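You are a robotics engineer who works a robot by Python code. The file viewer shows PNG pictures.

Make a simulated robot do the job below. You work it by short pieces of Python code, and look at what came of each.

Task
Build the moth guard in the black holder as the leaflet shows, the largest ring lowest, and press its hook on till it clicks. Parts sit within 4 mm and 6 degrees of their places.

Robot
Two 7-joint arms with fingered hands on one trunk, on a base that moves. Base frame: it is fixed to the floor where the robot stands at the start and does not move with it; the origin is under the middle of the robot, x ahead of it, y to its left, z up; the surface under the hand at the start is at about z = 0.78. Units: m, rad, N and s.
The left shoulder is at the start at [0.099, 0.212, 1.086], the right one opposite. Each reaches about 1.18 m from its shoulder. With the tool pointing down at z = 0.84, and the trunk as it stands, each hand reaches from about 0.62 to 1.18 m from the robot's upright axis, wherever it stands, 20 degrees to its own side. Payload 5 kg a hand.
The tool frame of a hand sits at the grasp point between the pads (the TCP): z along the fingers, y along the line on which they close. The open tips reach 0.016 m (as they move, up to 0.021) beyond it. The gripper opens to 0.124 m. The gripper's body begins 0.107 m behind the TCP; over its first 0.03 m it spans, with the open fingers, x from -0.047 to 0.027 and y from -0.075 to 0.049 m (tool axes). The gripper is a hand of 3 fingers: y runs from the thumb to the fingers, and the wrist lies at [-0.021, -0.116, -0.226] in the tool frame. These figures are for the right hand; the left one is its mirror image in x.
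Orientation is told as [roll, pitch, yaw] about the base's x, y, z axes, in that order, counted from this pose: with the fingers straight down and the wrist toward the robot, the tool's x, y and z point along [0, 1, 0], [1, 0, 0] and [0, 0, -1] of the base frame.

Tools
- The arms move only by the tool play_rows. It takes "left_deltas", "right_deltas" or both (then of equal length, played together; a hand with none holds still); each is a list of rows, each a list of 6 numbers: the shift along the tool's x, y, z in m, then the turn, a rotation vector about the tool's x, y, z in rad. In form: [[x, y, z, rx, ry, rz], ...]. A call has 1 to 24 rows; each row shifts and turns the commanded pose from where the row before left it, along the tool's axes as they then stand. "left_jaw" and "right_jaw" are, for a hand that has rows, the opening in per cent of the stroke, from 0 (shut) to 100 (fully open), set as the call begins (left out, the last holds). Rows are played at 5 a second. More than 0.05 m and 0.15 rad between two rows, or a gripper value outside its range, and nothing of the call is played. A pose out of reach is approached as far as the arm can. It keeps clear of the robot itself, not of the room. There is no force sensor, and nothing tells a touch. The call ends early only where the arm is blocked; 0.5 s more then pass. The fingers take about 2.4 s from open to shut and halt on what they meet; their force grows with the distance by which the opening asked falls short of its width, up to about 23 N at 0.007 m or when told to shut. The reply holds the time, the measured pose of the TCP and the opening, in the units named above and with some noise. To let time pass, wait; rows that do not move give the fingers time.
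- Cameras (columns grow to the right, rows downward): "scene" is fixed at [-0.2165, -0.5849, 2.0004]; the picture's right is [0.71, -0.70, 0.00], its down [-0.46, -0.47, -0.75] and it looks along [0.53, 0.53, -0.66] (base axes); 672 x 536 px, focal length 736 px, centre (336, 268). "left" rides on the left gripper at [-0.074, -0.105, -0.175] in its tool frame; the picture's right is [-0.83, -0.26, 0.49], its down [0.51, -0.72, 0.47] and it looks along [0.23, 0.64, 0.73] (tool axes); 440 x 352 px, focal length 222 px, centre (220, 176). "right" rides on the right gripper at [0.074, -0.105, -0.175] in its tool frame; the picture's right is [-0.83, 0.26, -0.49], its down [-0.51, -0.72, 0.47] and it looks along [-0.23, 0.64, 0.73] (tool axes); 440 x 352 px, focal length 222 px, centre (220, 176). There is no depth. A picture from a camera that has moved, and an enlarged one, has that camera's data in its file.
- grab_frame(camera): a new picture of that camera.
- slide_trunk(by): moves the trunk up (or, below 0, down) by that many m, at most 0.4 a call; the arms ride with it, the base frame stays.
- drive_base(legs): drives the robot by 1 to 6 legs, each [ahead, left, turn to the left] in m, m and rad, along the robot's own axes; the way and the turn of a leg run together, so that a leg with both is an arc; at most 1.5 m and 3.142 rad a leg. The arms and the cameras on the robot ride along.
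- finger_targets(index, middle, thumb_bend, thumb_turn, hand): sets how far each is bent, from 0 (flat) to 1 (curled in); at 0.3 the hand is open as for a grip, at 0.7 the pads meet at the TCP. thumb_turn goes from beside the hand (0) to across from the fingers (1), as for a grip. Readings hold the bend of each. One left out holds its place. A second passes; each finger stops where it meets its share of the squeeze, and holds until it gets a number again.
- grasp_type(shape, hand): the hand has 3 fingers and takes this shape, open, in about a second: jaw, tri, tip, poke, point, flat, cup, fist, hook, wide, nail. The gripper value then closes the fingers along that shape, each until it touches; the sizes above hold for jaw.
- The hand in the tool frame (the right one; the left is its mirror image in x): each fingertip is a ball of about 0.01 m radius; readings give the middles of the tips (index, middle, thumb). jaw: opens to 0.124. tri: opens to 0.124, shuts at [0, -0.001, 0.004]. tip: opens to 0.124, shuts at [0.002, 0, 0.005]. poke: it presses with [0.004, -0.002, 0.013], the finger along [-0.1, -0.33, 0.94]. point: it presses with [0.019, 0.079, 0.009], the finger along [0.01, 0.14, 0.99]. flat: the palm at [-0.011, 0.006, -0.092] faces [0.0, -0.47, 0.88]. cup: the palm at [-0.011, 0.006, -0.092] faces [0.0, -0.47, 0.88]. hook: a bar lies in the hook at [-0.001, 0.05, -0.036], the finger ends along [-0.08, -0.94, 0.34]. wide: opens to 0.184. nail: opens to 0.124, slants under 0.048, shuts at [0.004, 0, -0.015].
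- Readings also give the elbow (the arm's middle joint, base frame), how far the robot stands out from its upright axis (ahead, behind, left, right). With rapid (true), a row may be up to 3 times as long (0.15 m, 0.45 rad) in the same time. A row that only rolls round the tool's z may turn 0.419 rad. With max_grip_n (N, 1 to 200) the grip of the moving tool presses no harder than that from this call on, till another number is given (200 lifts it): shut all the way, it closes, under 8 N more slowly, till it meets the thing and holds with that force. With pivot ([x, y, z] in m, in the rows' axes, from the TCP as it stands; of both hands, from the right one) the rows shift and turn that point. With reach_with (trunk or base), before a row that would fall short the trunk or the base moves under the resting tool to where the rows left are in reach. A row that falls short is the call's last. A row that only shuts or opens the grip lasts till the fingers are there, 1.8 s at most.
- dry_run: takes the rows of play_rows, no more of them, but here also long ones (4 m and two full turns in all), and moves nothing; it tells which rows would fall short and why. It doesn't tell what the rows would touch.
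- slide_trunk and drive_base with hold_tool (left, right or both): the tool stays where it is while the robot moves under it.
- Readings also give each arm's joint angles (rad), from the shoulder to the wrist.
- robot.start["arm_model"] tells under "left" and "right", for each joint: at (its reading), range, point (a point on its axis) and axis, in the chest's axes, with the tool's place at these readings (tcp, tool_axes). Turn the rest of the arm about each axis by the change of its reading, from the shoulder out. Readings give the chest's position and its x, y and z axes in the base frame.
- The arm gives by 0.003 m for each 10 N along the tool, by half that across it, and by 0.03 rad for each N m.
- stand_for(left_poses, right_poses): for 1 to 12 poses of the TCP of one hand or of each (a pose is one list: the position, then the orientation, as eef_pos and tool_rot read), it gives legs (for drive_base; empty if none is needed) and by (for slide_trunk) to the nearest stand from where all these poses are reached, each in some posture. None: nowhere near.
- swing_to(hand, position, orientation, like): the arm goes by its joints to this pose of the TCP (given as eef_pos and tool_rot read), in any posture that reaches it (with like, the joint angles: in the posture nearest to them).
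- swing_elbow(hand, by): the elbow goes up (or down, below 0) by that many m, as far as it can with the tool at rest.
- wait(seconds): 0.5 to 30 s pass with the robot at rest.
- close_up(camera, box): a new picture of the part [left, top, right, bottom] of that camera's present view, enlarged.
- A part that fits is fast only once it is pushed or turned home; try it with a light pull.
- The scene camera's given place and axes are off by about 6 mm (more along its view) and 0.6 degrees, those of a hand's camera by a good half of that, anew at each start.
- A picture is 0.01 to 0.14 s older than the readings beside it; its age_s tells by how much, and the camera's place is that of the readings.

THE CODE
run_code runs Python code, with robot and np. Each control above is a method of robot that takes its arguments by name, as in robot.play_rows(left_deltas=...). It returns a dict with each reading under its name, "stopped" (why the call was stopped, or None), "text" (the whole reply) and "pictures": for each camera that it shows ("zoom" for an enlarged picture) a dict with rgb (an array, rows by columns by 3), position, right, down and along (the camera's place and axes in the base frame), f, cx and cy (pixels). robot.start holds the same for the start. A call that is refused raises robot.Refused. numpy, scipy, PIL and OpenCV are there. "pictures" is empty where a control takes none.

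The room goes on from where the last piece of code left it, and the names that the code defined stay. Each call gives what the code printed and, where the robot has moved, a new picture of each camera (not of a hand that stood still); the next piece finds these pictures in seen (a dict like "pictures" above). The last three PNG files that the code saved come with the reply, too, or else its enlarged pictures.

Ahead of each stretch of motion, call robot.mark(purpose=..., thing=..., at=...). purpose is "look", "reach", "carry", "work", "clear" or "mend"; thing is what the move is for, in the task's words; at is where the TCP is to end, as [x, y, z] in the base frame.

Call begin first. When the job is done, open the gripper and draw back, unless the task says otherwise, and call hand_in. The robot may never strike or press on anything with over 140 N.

Request:
begin()

```text
The code runs in /workdir/runs/start0.
clock: 0.0
left_eef_pos: [0.5857, 0.4901, 1.0554]
left_tool_rot: [0.001, -0.001, 0.001]
left_gripper_width: 0.1235
left_shape: jaw
left_bend: [0.3, 0.3, 0.3, 0.97]
left_fingertips: [[-0.009, 0.0716, 0.0031], [0.0162, 0.0708, 0.0059], [0.0, -0.0723, 0.0029]]
left_joint angles: [0.869, 1.426, 0.339, 2.115, 1.419, -1.58, 0.49]
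left_elbow: [0.1435, 0.6849, 1.0397]
right_eef_pos: [0.6752, 0.0107, 1.0906]
right_tool_rot: [0.0, -0.001, 0.0]
right_gripper_width: 0.1237
right_shape: jaw
right_bend: [0.3, 0.3, 0.3, 0.97]
right_fingertips: [[0.01, 0.0714, 0.0042], [-0.0159, 0.0714, 0.005], [-0.0006, -0.073, 0.0022]]
right_joint angles: [2.162, 0.443, -0.988, 2.012, 1.073, -2.011, 1.272]
right_elbow: [0.5449, -0.3901, 1.091]
trunk travel left (down, up): [-0.275, 0.288]
robot x, y, heading: [0.0009, 0.0022, -0.0]
stands out: [0.772, 0.297, 0.771, 0.478]
chest position: [0.0827, -0.0006, 1.0982]
chest axes: [[0.8074, 0.0, -0.59], [0.0, 1.0, 0.0], [0.59, 0.0, 0.8074]]
at 0 s; pictures: scene, right, left
```

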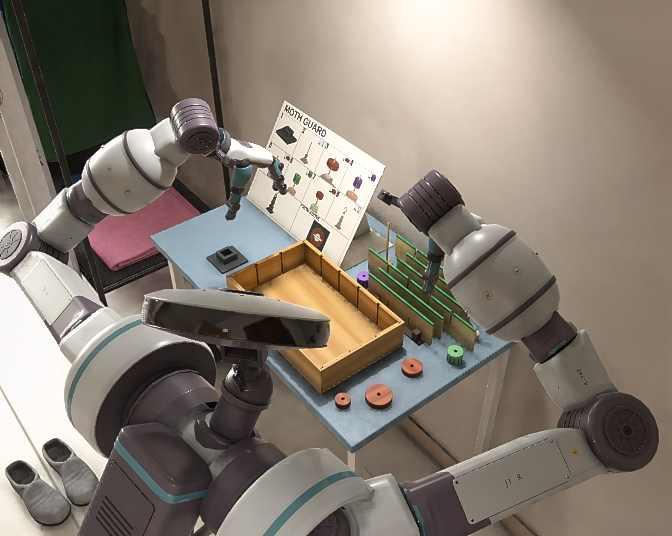

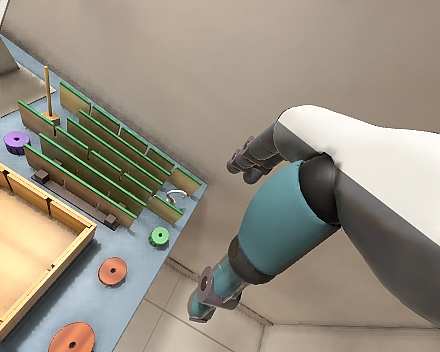

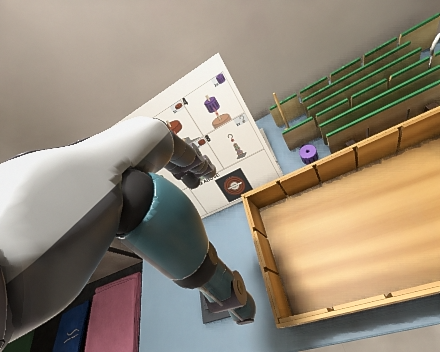

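```python
import numpy as np, os
from PIL import Image
print(robot.start.keys())
print(robot.start['arm_model'])
def save(p,name,s=1):
    im=Image.fromarray(p['rgb'])
    if s!=1: im=im.resize((int(im.width*s),int(im.height*s)),Image.LANCZOS)
    im.save(name)
r=robot.close_up(camera='scene',box=[240,90,400,270]); print(r['text']); print(r['pictures'].keys())
z1=r['pictures']['zoom']; print(z1['rgb'].shape); save(z1,'a.png',1.5)
r=robot.close_up(camera='scene',box=[330,200,510,420]); z2=r['pictures']['zoom']; save(z2,'b.png',1.5)
r=robot.close_up(camera='scene',box=[190,220,280,292]); z3=r['pictures']['zoom']; save(z3,'c.png')
```

```text
dict_keys(['stopped', 'text', 'clock', 'left_eef_pos', 'left_tool_rot', 'left_gripper_width', 'left_shape', 'left_bend', 'left_fingertips', 'left_joint angles', 'left_elbow', 'right_eef_pos', 'right_tool_rot', 'right_gripper_width', 'right_shape', 'right_bend', 'right_fingertips', 'right_joint angles', 'right_elbow', 'trunk travel left (down, up)', 'robot x, y, heading', 'stands out', 'chest position', 'chest axes', 'pictures', 'arm_model'])
{'left': {'at': [0.86935, 1.42524, 0.33947, 2.11482, 1.41895, -1.579, 0.49061], 'range': [[-1.15192, 2.96706], [-0.40143, 2.56563], [-2.56563, 2.56563], [0.03491, 2.51327], [-2.86234, 2.86234], [-2.00713, 2.00713], [-3.00197, 3.00197]], 'point': [[0.02, 0.1279, 0.0], [0.02, 0.2117, 0.0], [0.0359, 0.3537, -0.0134], [0.0858, 0.6868, -0.0113], [0.1309, 0.6516, 0.1228], [0.2054, 0.5102, 0.3771], [0.258, 0.5102, 0.3611]], 'axis': [[0.0, -1.0, 0.0], [0.6453, 0.0, 0.764], [-0.1109, -0.9894, 0.0936], [0.9276, -0.1368, -0.3477], [-0.2479, 0.4708, -0.8467], [-0.1361, -0.8822, -0.4507], [-0.9571, -0.0004, 0.2897]], 'slides': [False, False, False, False, False, False, False], 'tcp': [0.4319, 0.4889, 0.2633],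 'tool_axes': [[-0.0005, 1.0, -0.0003], [0.8074, 0.0006, 0.59], [0.59, 0.0001, -0.8074]]}, 'right': {'at': [2.16281, 0.44279, -0.98786, 2.01236, 1.07408, -2.0101, 1.27235], 'range': [[-1.15192, 2.96706], [-0.40143, 2.56563], [-2.56563, 2.56563], [0.03491, 2.51327], [-2.86234, 2.86234], [-2.00713, 2.00713], [-3.00197, 3.00197]], 'point': [[0.02, -0.128, 0.0], [0.02, -0.2117, 0.0], [0.1276, -0.2732, 0.0724], [0.3783, -0.3896, 0.2648], [0.3559, -0.2697, 0.3446], [0.2568, -0.0099, 0.4581], [0.3095, -0.0099, 0.4422]], 'axis': [[0.0, -1.0, 0.0], [0.558, 0.0, -0.8298], [0.7498, -0.4284, 0.5042], [-0.6616, -0.4974, 0.5611], [-0.3299, 0.8651, 0.378], [0.2769, -0.2941, 0.9148], [0.9571, 0.0, -0.2897]], 'slides': [False, False, False, False, False, False, False], 'tcp': [0.4834, 0.0114, 0.3444], 'tool_axes': [[0.0, 1.0, 0.0001], [0.8074, -0.0001, 0.5901], [0.5901, 0.0, -0.8074]]}}
2.98 times; it has an f, cx and cy of its own
dict_keys(['zoom'])
(536, 672, 3)
at 0 s; pictures: a.png, b.png, c.png
```

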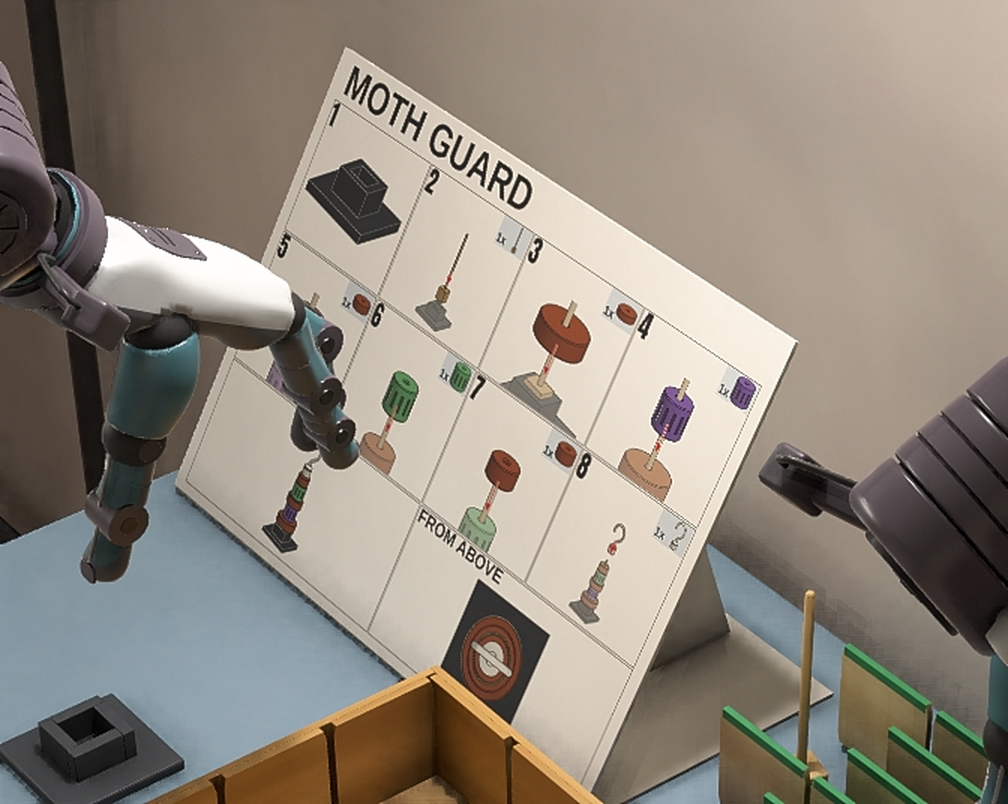

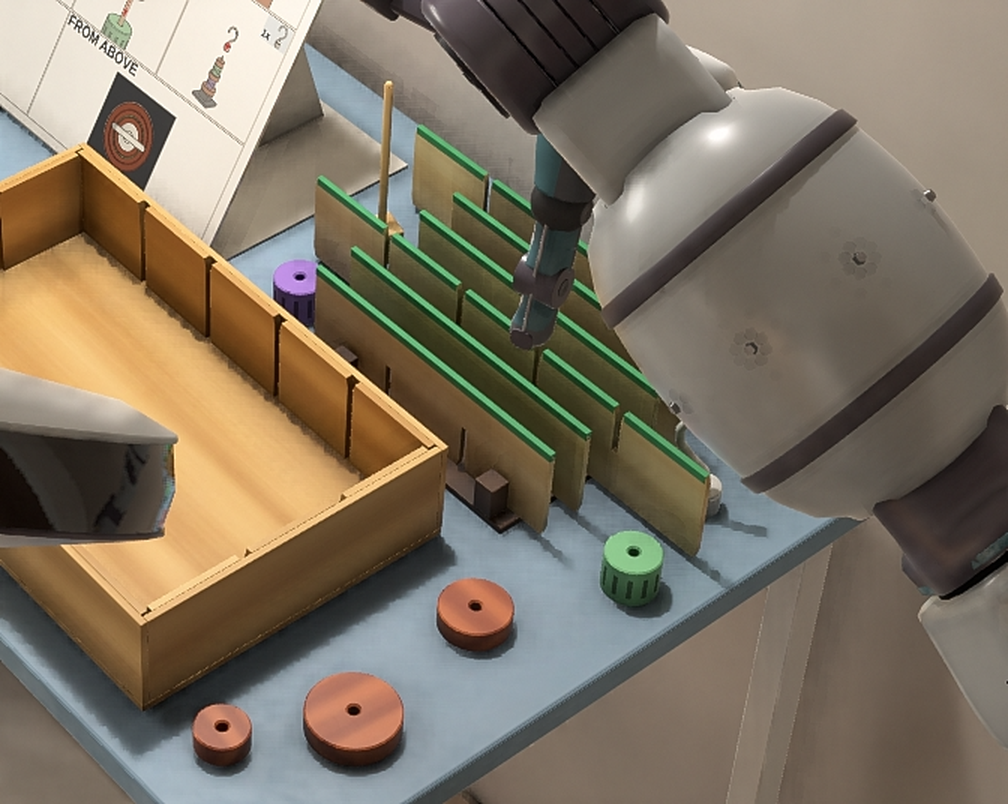

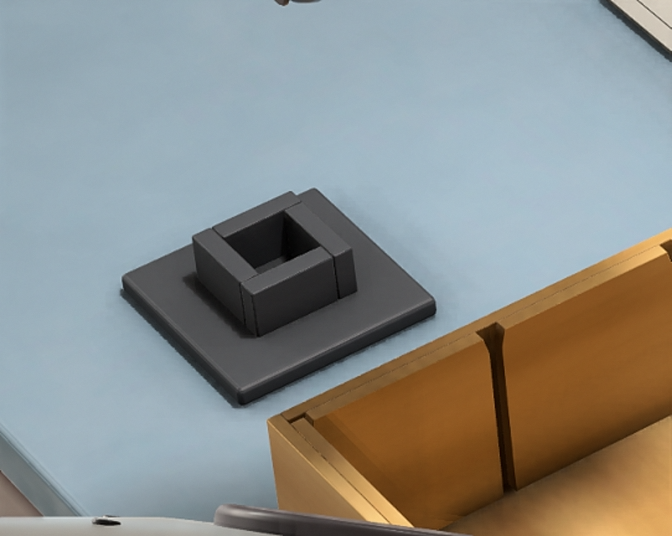

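```python
def cu(cam,box,name=None,s=1.5):
    r=robot.close_up(camera=cam,box=box); z=r['pictures']['zoom']
    if name: save(z,name,s)
    return z
cu('scene',[270,110,350,174],'a.png')
cu('scene',[310,145,390,209],'b.png')
cu('scene',[250,155,330,219],'c.png')
```

```text
at 0 s; pictures: a.png, b.png, c.png
```

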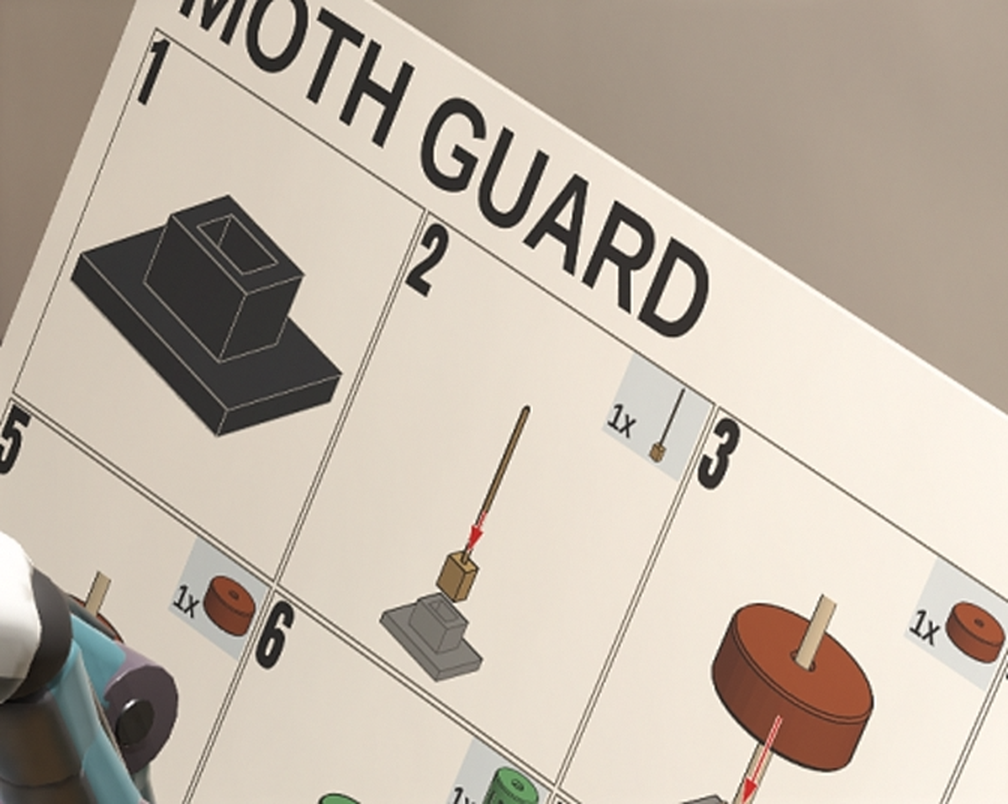

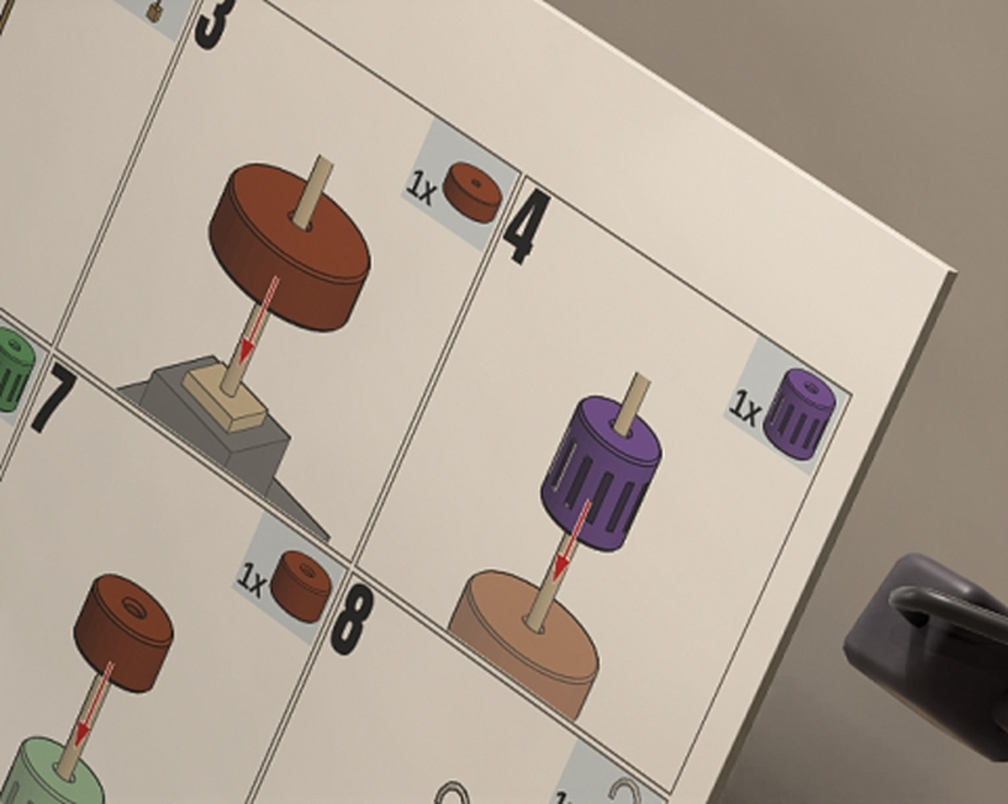

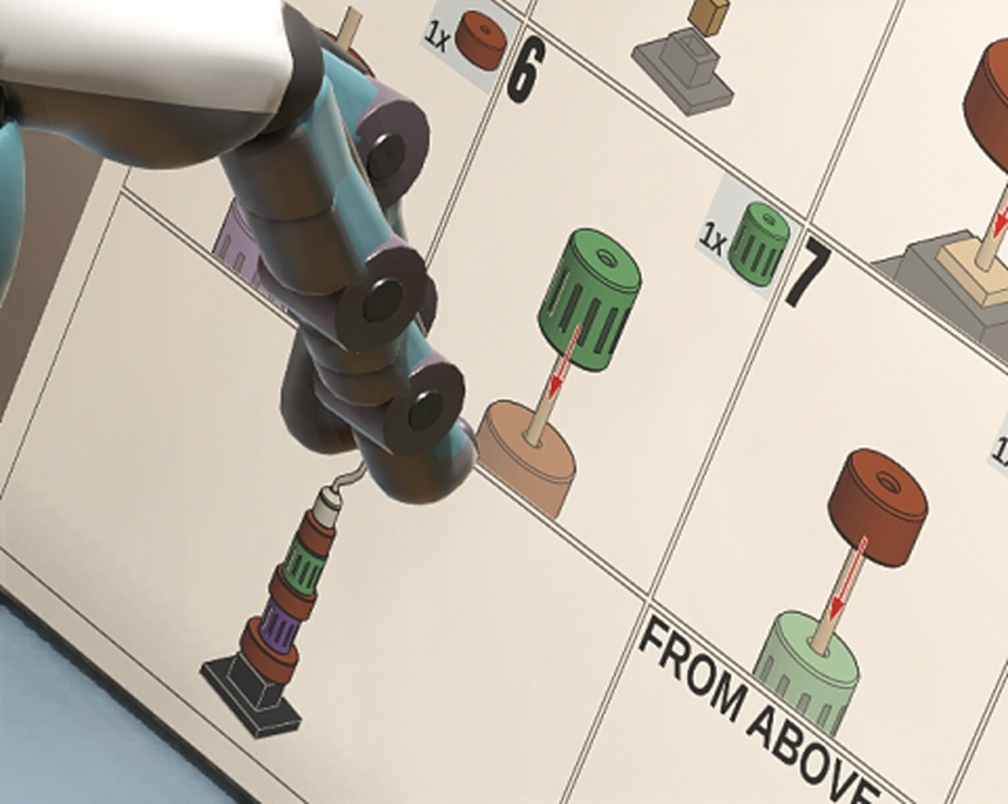

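```python
cu('scene',[295,190,375,254],'a.png')
cu('left',[165,60,285,210],'b.png')
cu('scene',[255,180,305,220],'c.png')
```

```text
at 0 s; pictures: a.png, b.png, c.png
```

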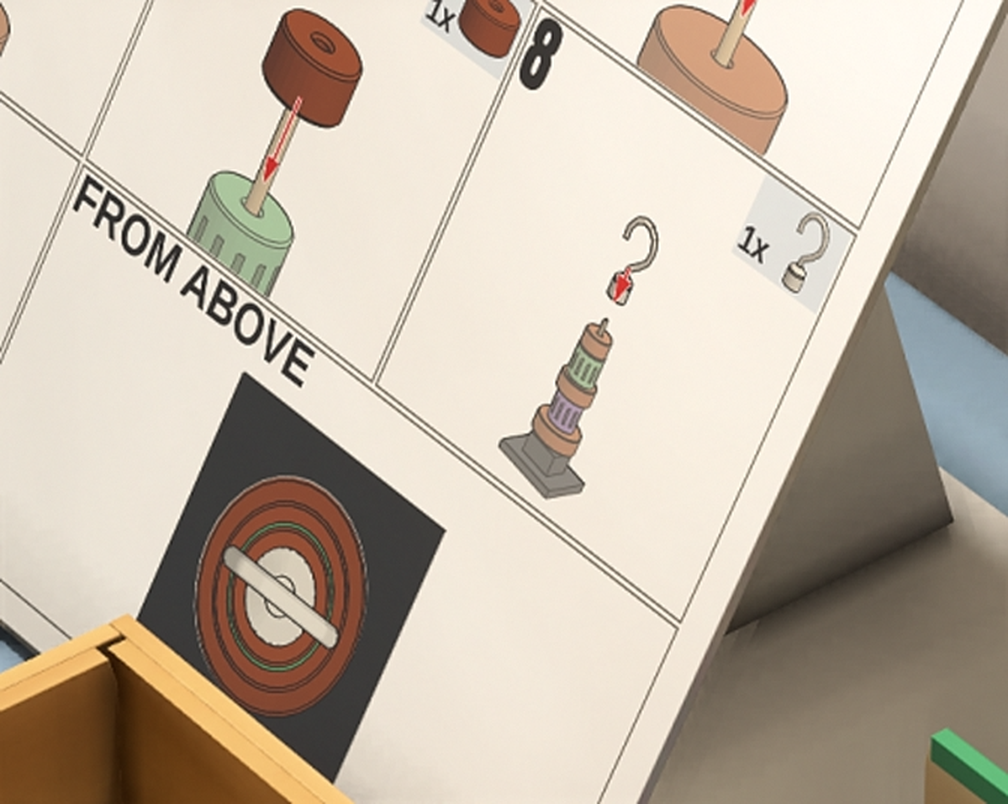

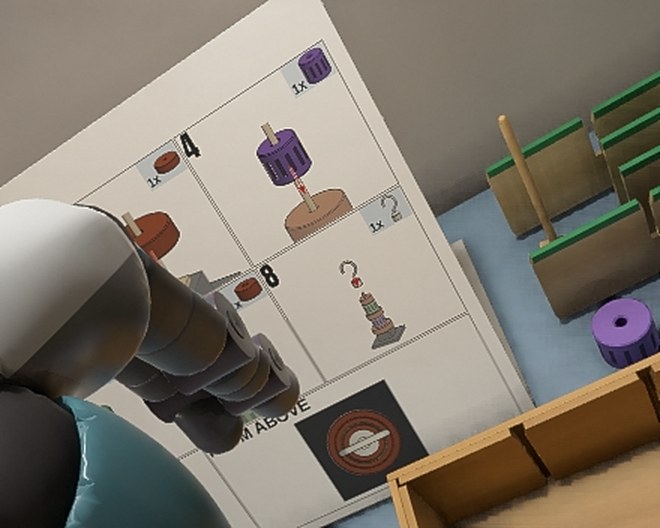

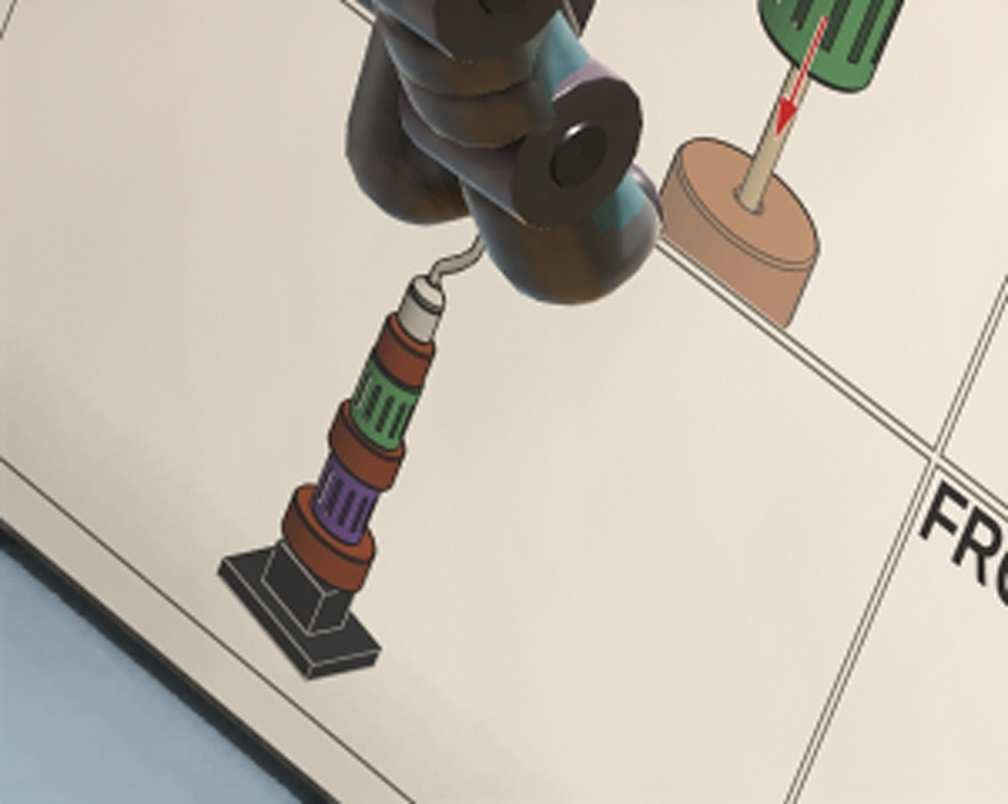

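```python
zr1=cu('right',[0,55,110,165],'a.png',2)
zr2=cu('right',[130,165,220,255],'b.png',2)
zl1=cu('left',[255,75,345,175],'c.png',2)
for k,p in robot.start['pictures'].items(): print(k,{a:b for a,b in p.items() if a!='rgb'})
```

```text
scene {'position': array([-0.2165, -0.5849,  2.0004]), 'right': array([ 0.7111, -0.7031,  0.    ]), 'down': array([-0.4635, -0.4688, -0.7519]), 'along': array([ 0.5287,  0.5347, -0.6593]), 'f': 736.3, 'cx': 336.0, 'cy': 268.0, 'age_s': 0.028}
right {'position': array([0.571 , 0.0843, 1.2652]), 'right': array([ 0.2599, -0.8298,  0.4939]), 'down': array([-0.7215, -0.5068, -0.4718]), 'along': array([ 0.6418, -0.2338, -0.7304]), 'f': 221.5, 'cx': 220.0, 'cy': 176.0, 'age_s': 0.03}
left {'position': array([0.4831, 0.4136, 1.2315]), 'right': array([-0.2626, -0.8301, -0.4919]), 'down': array([-0.7218,  0.5072, -0.4708]), 'along': array([ 0.6403,  0.2314, -0.7324]), 'f': 221.5, 'cx': 220.0, 'cy': 176.0, 'age_s': 0.027}
at 0 s; pictures: a.png, b.png, c.png
```

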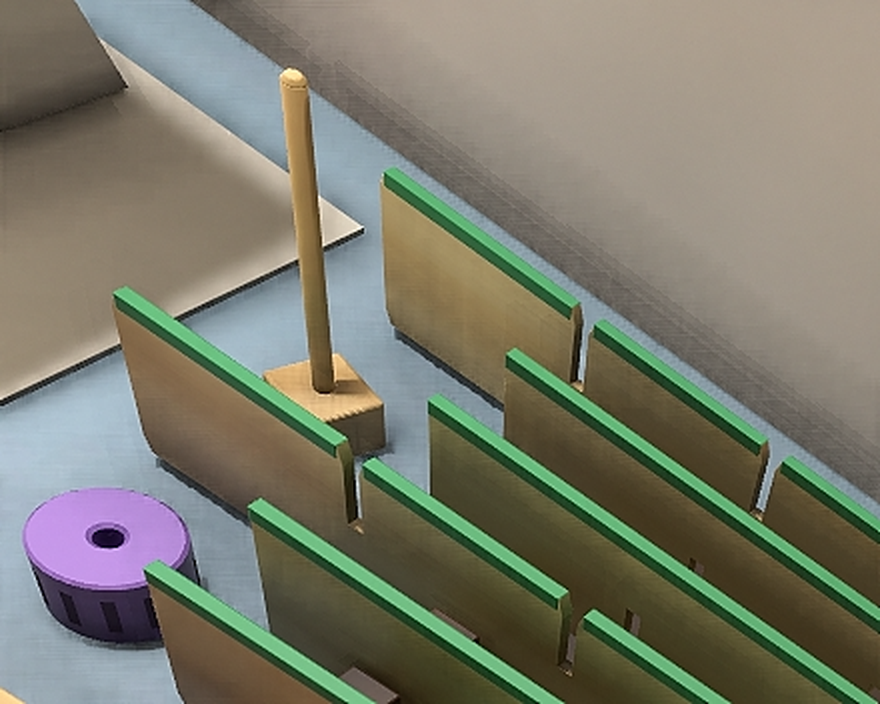

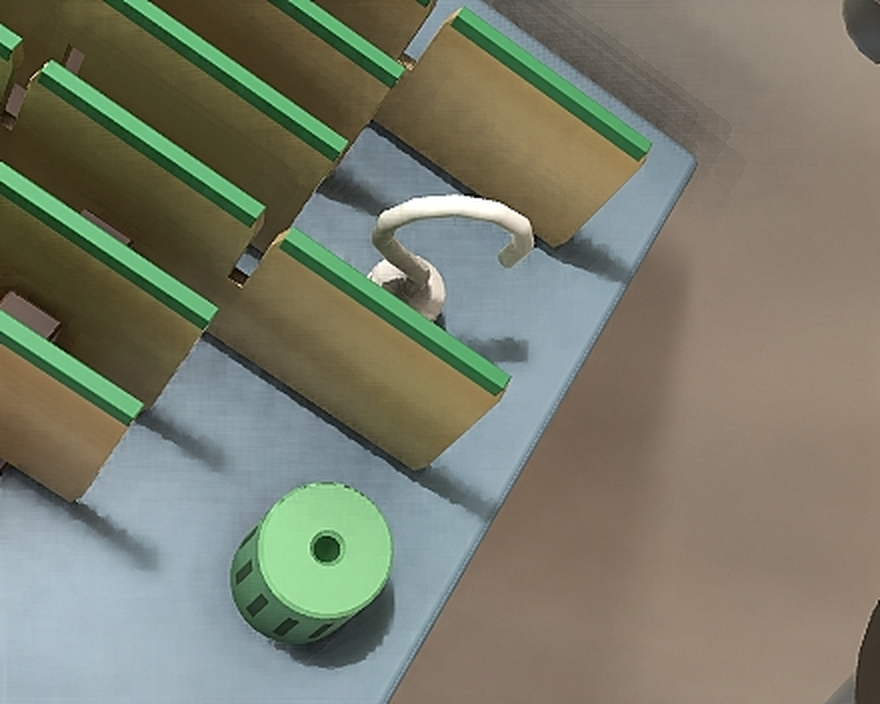

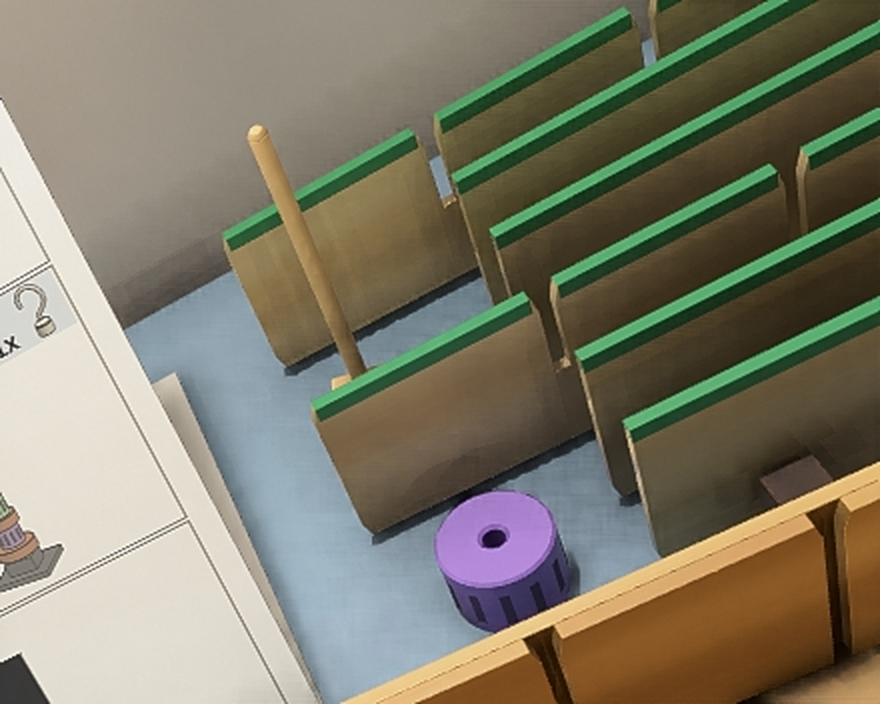

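```python
from scipy.spatial.transform import Rotation as Rot
from scipy.optimize import least_squares
import cv2
np.set_printoptions(precision=4,suppress=True,linewidth=160)
def ray(p,u,v):
    d=p['along']+p['right']*(u-p['cx'])/p['f']+p['down']*(v-p['cy'])/p['f']
    return np.array(p['position']),d/np.linalg.norm(d)
def onz(p,u,v,z):
    o,d=ray(p,u,v); return o+d*(z-o[2])/d[2]
def proj(p,X):
    X=np.asarray(X,float); d=X-p['position']
    w=d@p['along']
    return np.stack([p['cx']+p['f']*(d@p['right'])/w,p['cy']+p['f']*(d@p['down'])/w],-1)
def tri(rays):
    A=np.zeros((3,3));b=np.zeros(3)
    for o,d in rays:
        M=np.eye(3)-np.outer(d,d);A+=M;b+=M@o
    X=np.linalg.solve(A,b)
    return X,[round(float(np.linalg.norm(np.cross(X-o,d))),4) for o,d in rays]
# quick look
print('rod top',tri([ray(zr1,293/2,76/2),ray(zl1,258/2,133/2),ray(z2,388/1.5,85/1.5)]))
print('purple',tri([ray(zr1,107/2,536/2),ray(zl1,493/2,537/2),ray(z2,299/1.5,276/1.5)]))
print('green',tri([ray(zr2,326/2,548/2),ray(z2,633/1.5,551/1.5)]))
zr3=cu('right',[40,245,160,352],'a.png',2)
zl2=cu('left',[190,180,330,340],'b.png',2)
zl3=cu('left',[370,10,440,100],'c.png',2)
```

```text
rod top (array([0.8763, 0.3393, 0.9118]), [0.0103, 0.0028, 0.0125])
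purple (array([0.793 , 0.3388, 0.7889]), [0.0089, 0.0032, 0.0087])
green (array([0.7524, 0.0151, 0.7862]), [0.0026, 0.0026])
at 0 s; pictures: a.png, b.png, c.png
```

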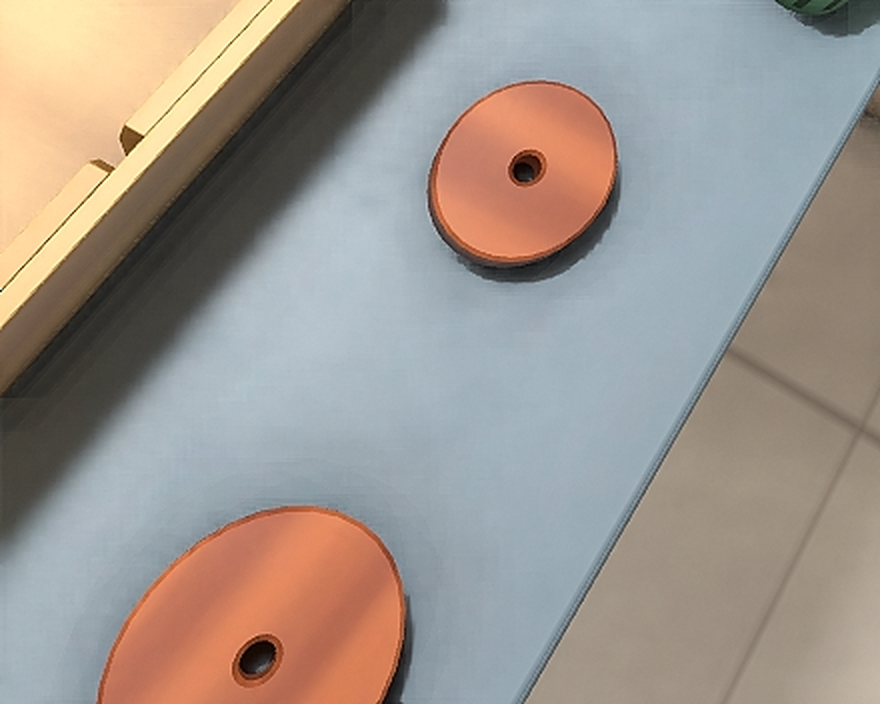

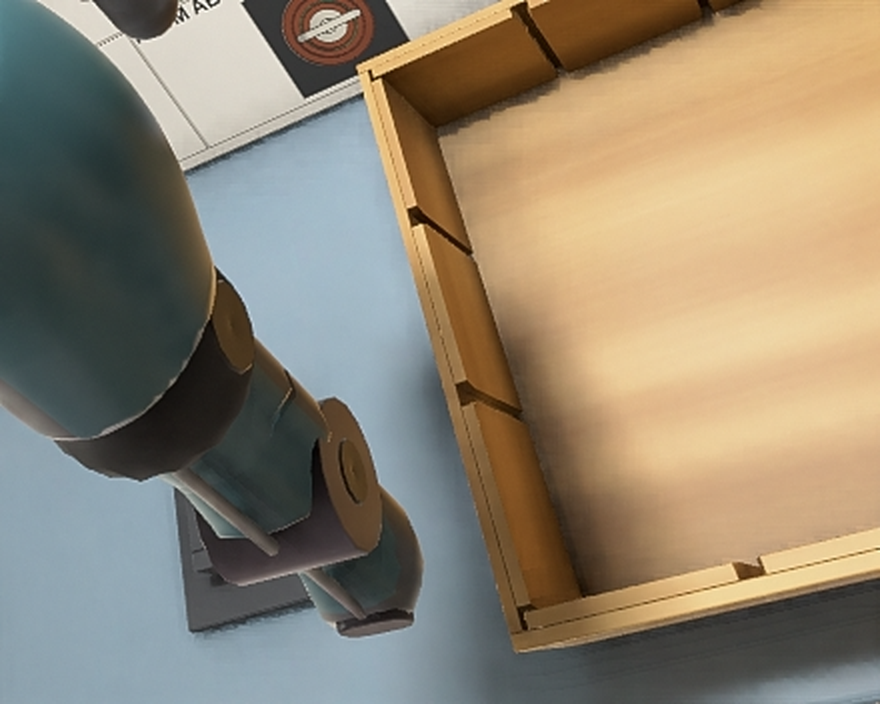

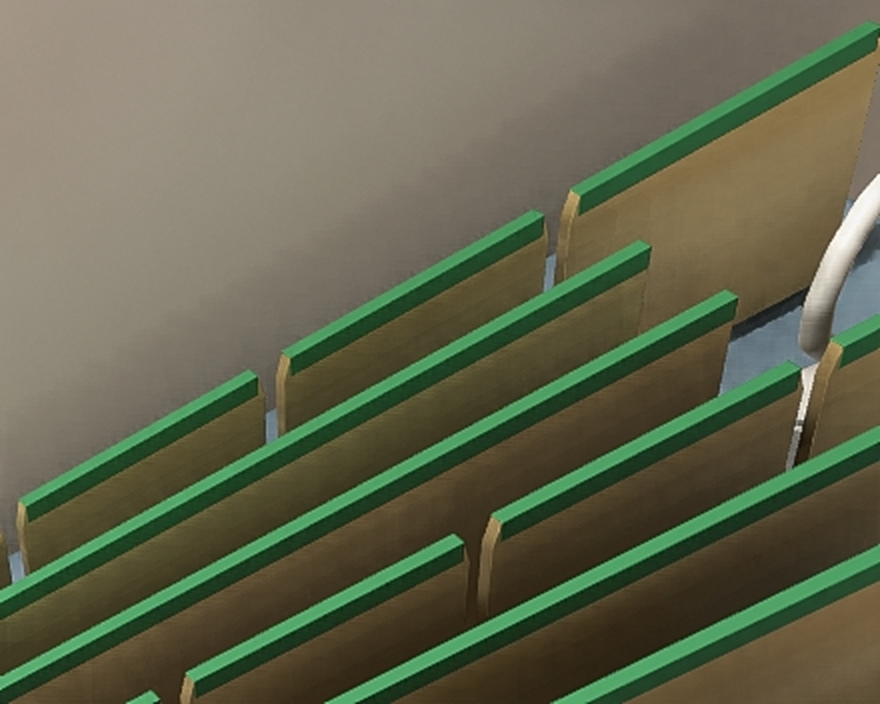

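```python
s1=cu('scene',[350,215,450,295],'a.png',1.5)
s2=cu('scene',[390,300,490,380],'b.png',1.5)
s3=cu('scene',[310,345,430,441],'c.png',1.5)
```

```text
at 0 s; pictures: a.png, b.png, c.png
```

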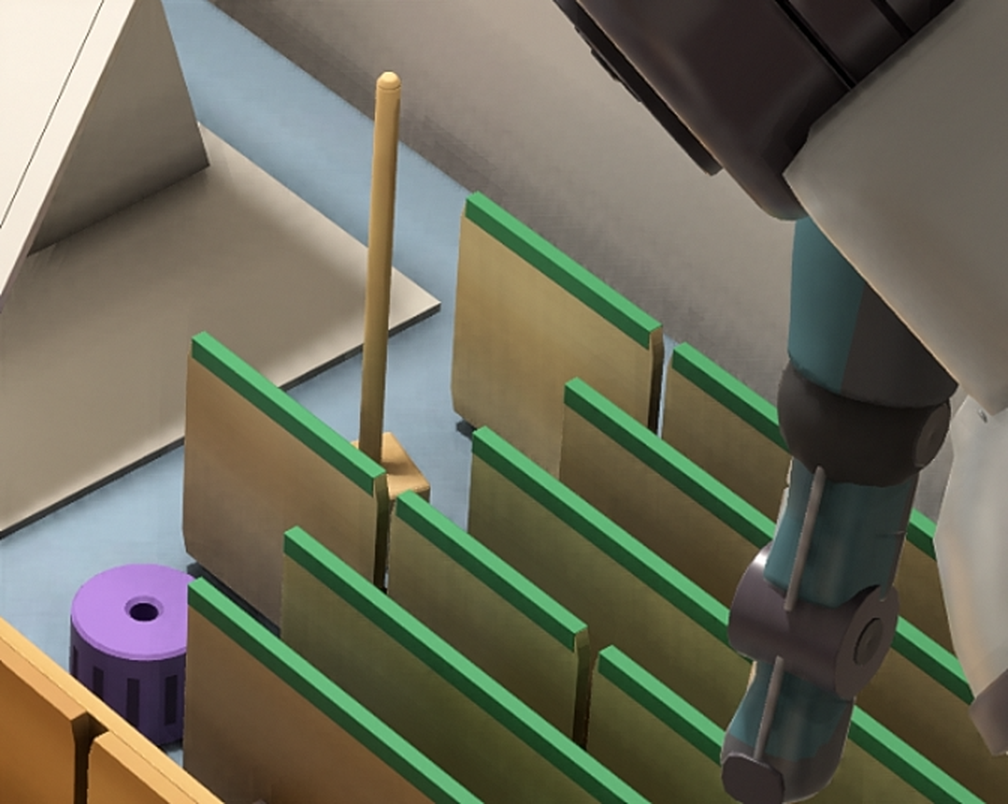

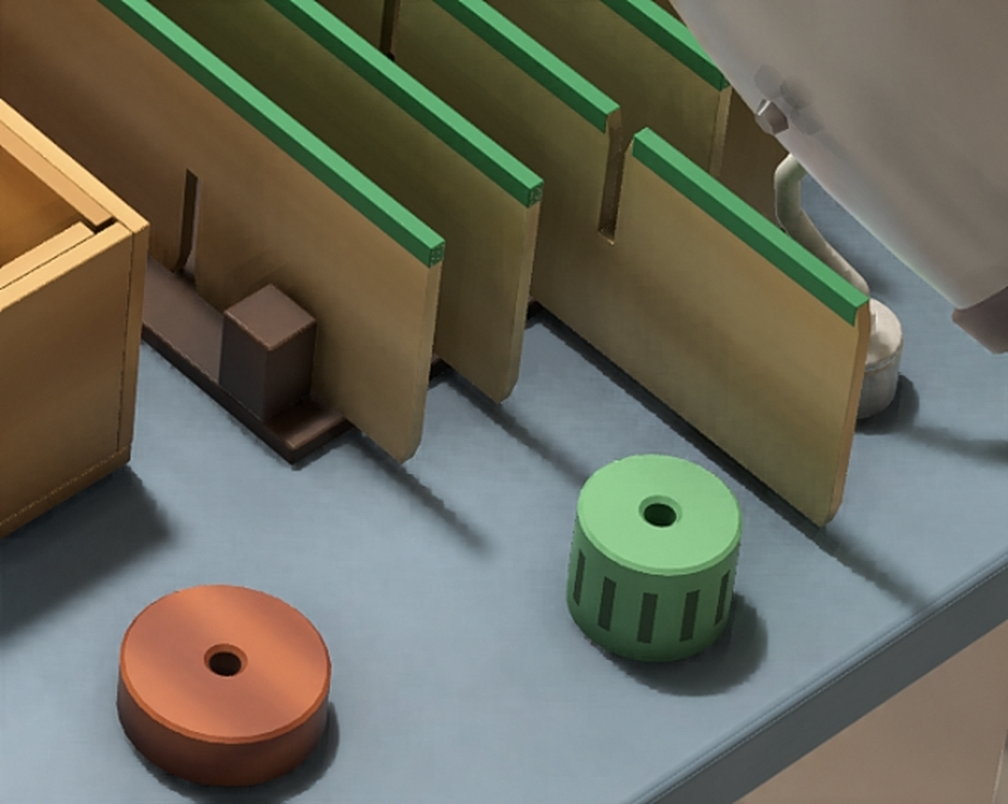

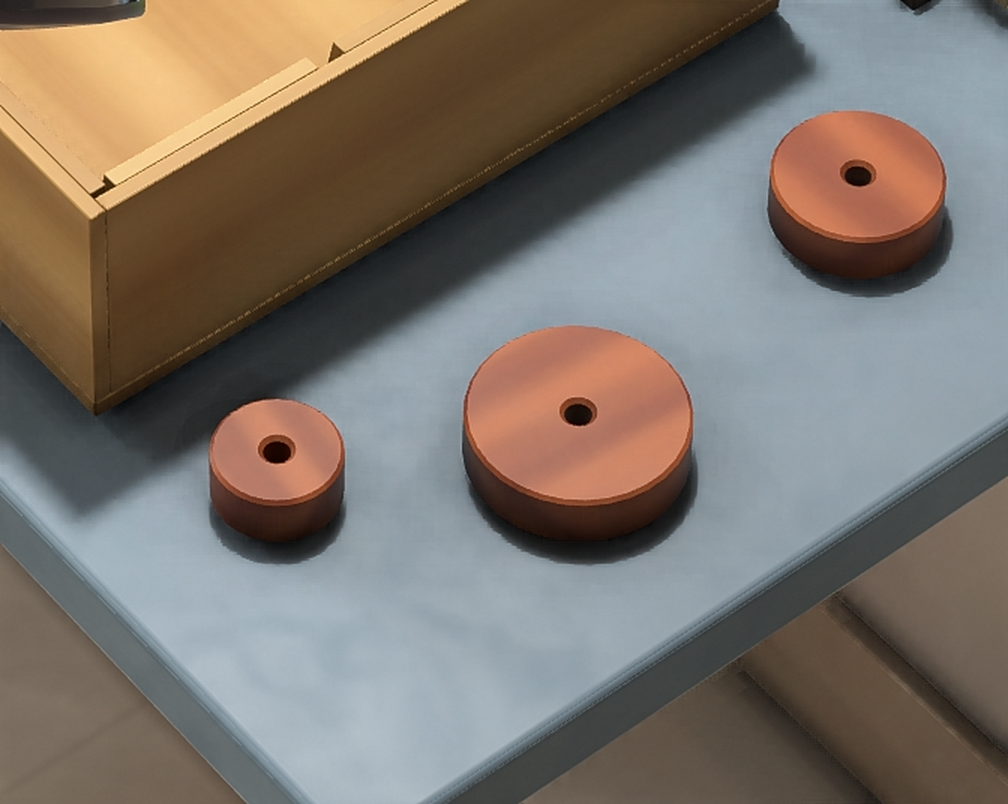

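```python
OBS=[]
def add(name,cam,p,x,y,s,sig=1.5): OBS.append((name,cam,{k:v for k,v in p.items() if k!='rgb'},x/s,y/s,sig/s))
for n,xy in dict(rodtop=(388,78),purple=(143,609),d6l=(472,195),d3l=(197.5,334.5),d2l=(290,529),d1l=(194,579),d4l=(478.5,429),d5l=(571,381),stand=(440,304)).items(): add(n,'scene',s1,*xy,1.5)
for n,xy in dict(rodtop=(293,74),purple=(107,535),d6l=(389,170.5),d3l=(120,289.5),d2l=(254.5,500.5),d1l=(152,563),d4l=(435,397),d5l=(511.5,350.5),stand=(364,229)).items(): add(n,'right',zr1,*xy,2)
for n,xy in dict(rodtop=(257,130),purple=(493,536),d6l=(224.5,236.5),d3l=(313,405.5),d2l=(578,354),d1l=(627,424.5),d4l=(492,231),d5l=(454,177.5),stand=(176,373)).items(): add(n,'left',zl1,*xy,2)
for n,xy in dict(green=(660,511),med=(225,660),d1r=(438,245.5),d2r=(536.5,183),d3r=(862.5,302.5)).items(): add(n,'scene',s2,*xy,1.5)
for n,xy in dict(green=(326,547),d1r=(140,409.5),d2r=(214,315.5),d3r=(507.5,382),d4r=(344,149.5),d5r=(401,73),d6r=(648.5,149)).items(): add(n,'right',zr2,*xy,2)
for n,xy in dict(d5r=(647,244),d4r=(733.5,293.5),d6r=(876,25)).items(): add(n,'left',zl3,*xy,2,2.5)
add('med','right',zr3,526,167,2);add('large','right',zr3,257,659,2)
add('large','scene',s3,578,411,1.5)
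add('drFL','left',zl2,357,66,2);add('drNL','left',zl2,512,636,2);add('hNL','left',zl2,188,629,2,2.5)
add('drNL','scene',z3,268,417,1);add('hNL','scene',z3,122,280,1,2.5);add('drFL','scene',z2,81,145,1.5)
CAMS=['scene','right','left']
ERR={c:np.zeros(6) for c in CAMS}
def fix(p,cam,e=None):
    e=ERR[cam] if e is None else e
    A=np.stack([p['right'],p['down'],p['along']],1)
    u,_,vt=np.linalg.svd(A);A=u@vt
    q=dict(p); q['position']=p['position']+A@e[:3]
    B=A@Rot.from_rotvec(e[3:]).as_matrix()
    q['right'],q['down'],q['along']=B.T
    return q
PRI={'scene':np.array([.004,.004,.008,.007,.007,.007]),'right':np.array([.002,.002,.004,.004,.004,.004]),'left':np.array([.002,.002,.004,.004,.004,.004])}
def bundle():
    names=sorted({o[0] for o in OBS})
    X0=np.array([tri([ray(o[2],o[3],o[4]) for o in OBS if o[0]==n])[0] for n in names])
    def res(x):
        E={c:x[6*i:6*i+6] for i,c in enumerate(CAMS)};X=x[18:].reshape(-1,3)
        r=[E[c]/PRI[c] for c in CAMS]
        for n,c,p,u,v,s in OBS: r.append((proj(fix(p,c,E[c]),X[names.index(n)])-[u,v])/s)
        return np.concatenate(r)
    s=least_squares(res,np.r_[np.zeros(18),X0.ravel()],x_scale=0.01)
    for i,c in enumerate(CAMS): ERR[c]=s.x[6*i:6*i+6]
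    C=np.linalg.inv(s.jac.T@s.jac); sd=np.sqrt(np.diag(C))
    print('rms',np.sqrt(np.mean(s.fun[18:]**2)),ERR)
    P=dict(zip(names,s.x[18:].reshape(-1,3)))
    for i,n in enumerate(names): print(n,P[n],sd[18+3*i:21+3*i])
    return P
P=bundle()
```

```text
rms 0.384177385523457 {'scene': array([ 0.0016, -0.0013, -0.006 ,  0.0098, -0.0032,  0.0019]), 'right': array([-0.0024,  0.0012,  0.0029,  0.0008, -0.0011, -0.0051]), 'left': array([-0.0004, -0.0019, -0.004 ,  0.0056,  0.0035,  0.002 ])}
d1l [0.7606 0.297  0.8575] [0.003  0.002  0.0037]
d1r [0.735  0.0785 0.8581] [0.0029 0.002  0.0037]
d2l [0.7902 0.2937 0.8577] [0.0031 0.002  0.0038]
d2r [0.7637 0.0748 0.8596] [0.003  0.002  0.0037]
d3l [0.8283 0.3601 0.8571] [0.0033 0.0021 0.0038]
d3r [0.7856 0.0022 0.8591] [0.0031 0.0022 0.0037]
d4l [0.8498 0.2865 0.8578] [0.0034 0.002  0.0038]
d4r [0.823  0.0679 0.8588] [0.0035 0.0021 0.0042]
d5l [0.8796 0.2832 0.8576] [0.0035 0.0021 0.0039]
d5r [0.8528 0.0649 0.8595] [0.0037 0.0021 0.0043]
d6l [0.9177 0.3497 0.857 ] [0.0038 0.0022 0.0039]
d6r [ 0.8738 -0.0079  0.8599] [0.004  0.0025 0.0046]
drFL [0.7396 0.5003 0.8558] [0.0035 0.0027 0.0045]
drNL [0.5121 0.5271 0.8578] [0.0025 0.0026 0.0041]
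green [0.7438 0.0186 0.8123] [0.0029 0.0022 0.0039]
hNL [0.5666 0.6919 0.7851] [0.0031 0.0044 0.0056]
large [0.544  0.062  0.7985] [0.0024 0.002  0.0039]
med [0.6537 0.0648 0.7983] [0.0027 0.0021 0.0039]
purple [0.7834 0.3344 0.8112] [0.0032 0.0021 0.004 ]
rodtop [0.867  0.3361 0.9285] [0.0034 0.002  0.0035]
stand [0.9495 0.3844 0.7838] [0.0041 0.0025 0.0045]
at 0 s; pictures: none, as the robot has not moved
```

```python
h1=cu('scene',[200,238,256,282],'a.png',1.5)
r1=cu('right',[20,90,75,140],'b.png',2)
r2=cu('right',[155,175,205,215],'c.png',2)
S=lambda p:fix(p,'scene');R_=lambda p:fix(p,'right');L_=lambda p:fix(p,'left')
for n,xy in dict(L=(122,280),B=(240,394),R=(436,303),F=(316,188)).items(): print(n,onz(S(z3),*xy,0.786))
print('small',onz(S(s3),276/1.5,449/1.5,0.7985))
for nm,p,a,b,z in [('small',s3,(209,452),(345,452),.798),('large',s3,(463,415),(693,415),.798),('med',s3,(770,176),(946,178),.798),('green',s2,(577,512),(742,516),.812)]:
    print(nm,np.linalg.norm(onz(S(p),a[0]/1.5,a[1]/1.5,z)-onz(S(p),b[0]/1.5,b[1]/1.5,z)))
print('rod d',np.linalg.norm(onz(S(s1),376/1.5,100/1.5,.92)-onz(S(s1),400/1.5,100/1.5,.92)))
print('hole d',np.linalg.norm(onz(S(s2),209/1.5,662/1.5,.798)-onz(S(s2),241/1.5,662/1.5,.798)),np.linalg.norm(onz(S(s2),204/1.5,662/1.5,.798)-onz(S(s2),247/1.5,662/1.5,.798)))
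```

```text
L [0.5664 0.6901 0.786 ]
B [0.5581 0.6133 0.786 ]
R [0.6358 0.6036 0.786 ]
F [0.646  0.6826 0.786 ]
small [0.4818 0.1066 0.7985]
small 0.0338422239001745
large 0.05754107383022636
med 0.04567621934406901
green 0.03590241692150696
rod d 0.0057895119787323935
hole d 0.006930110147351488 0.009312329687024654
at 0 s; pictures: a.png, b.png, c.png
```

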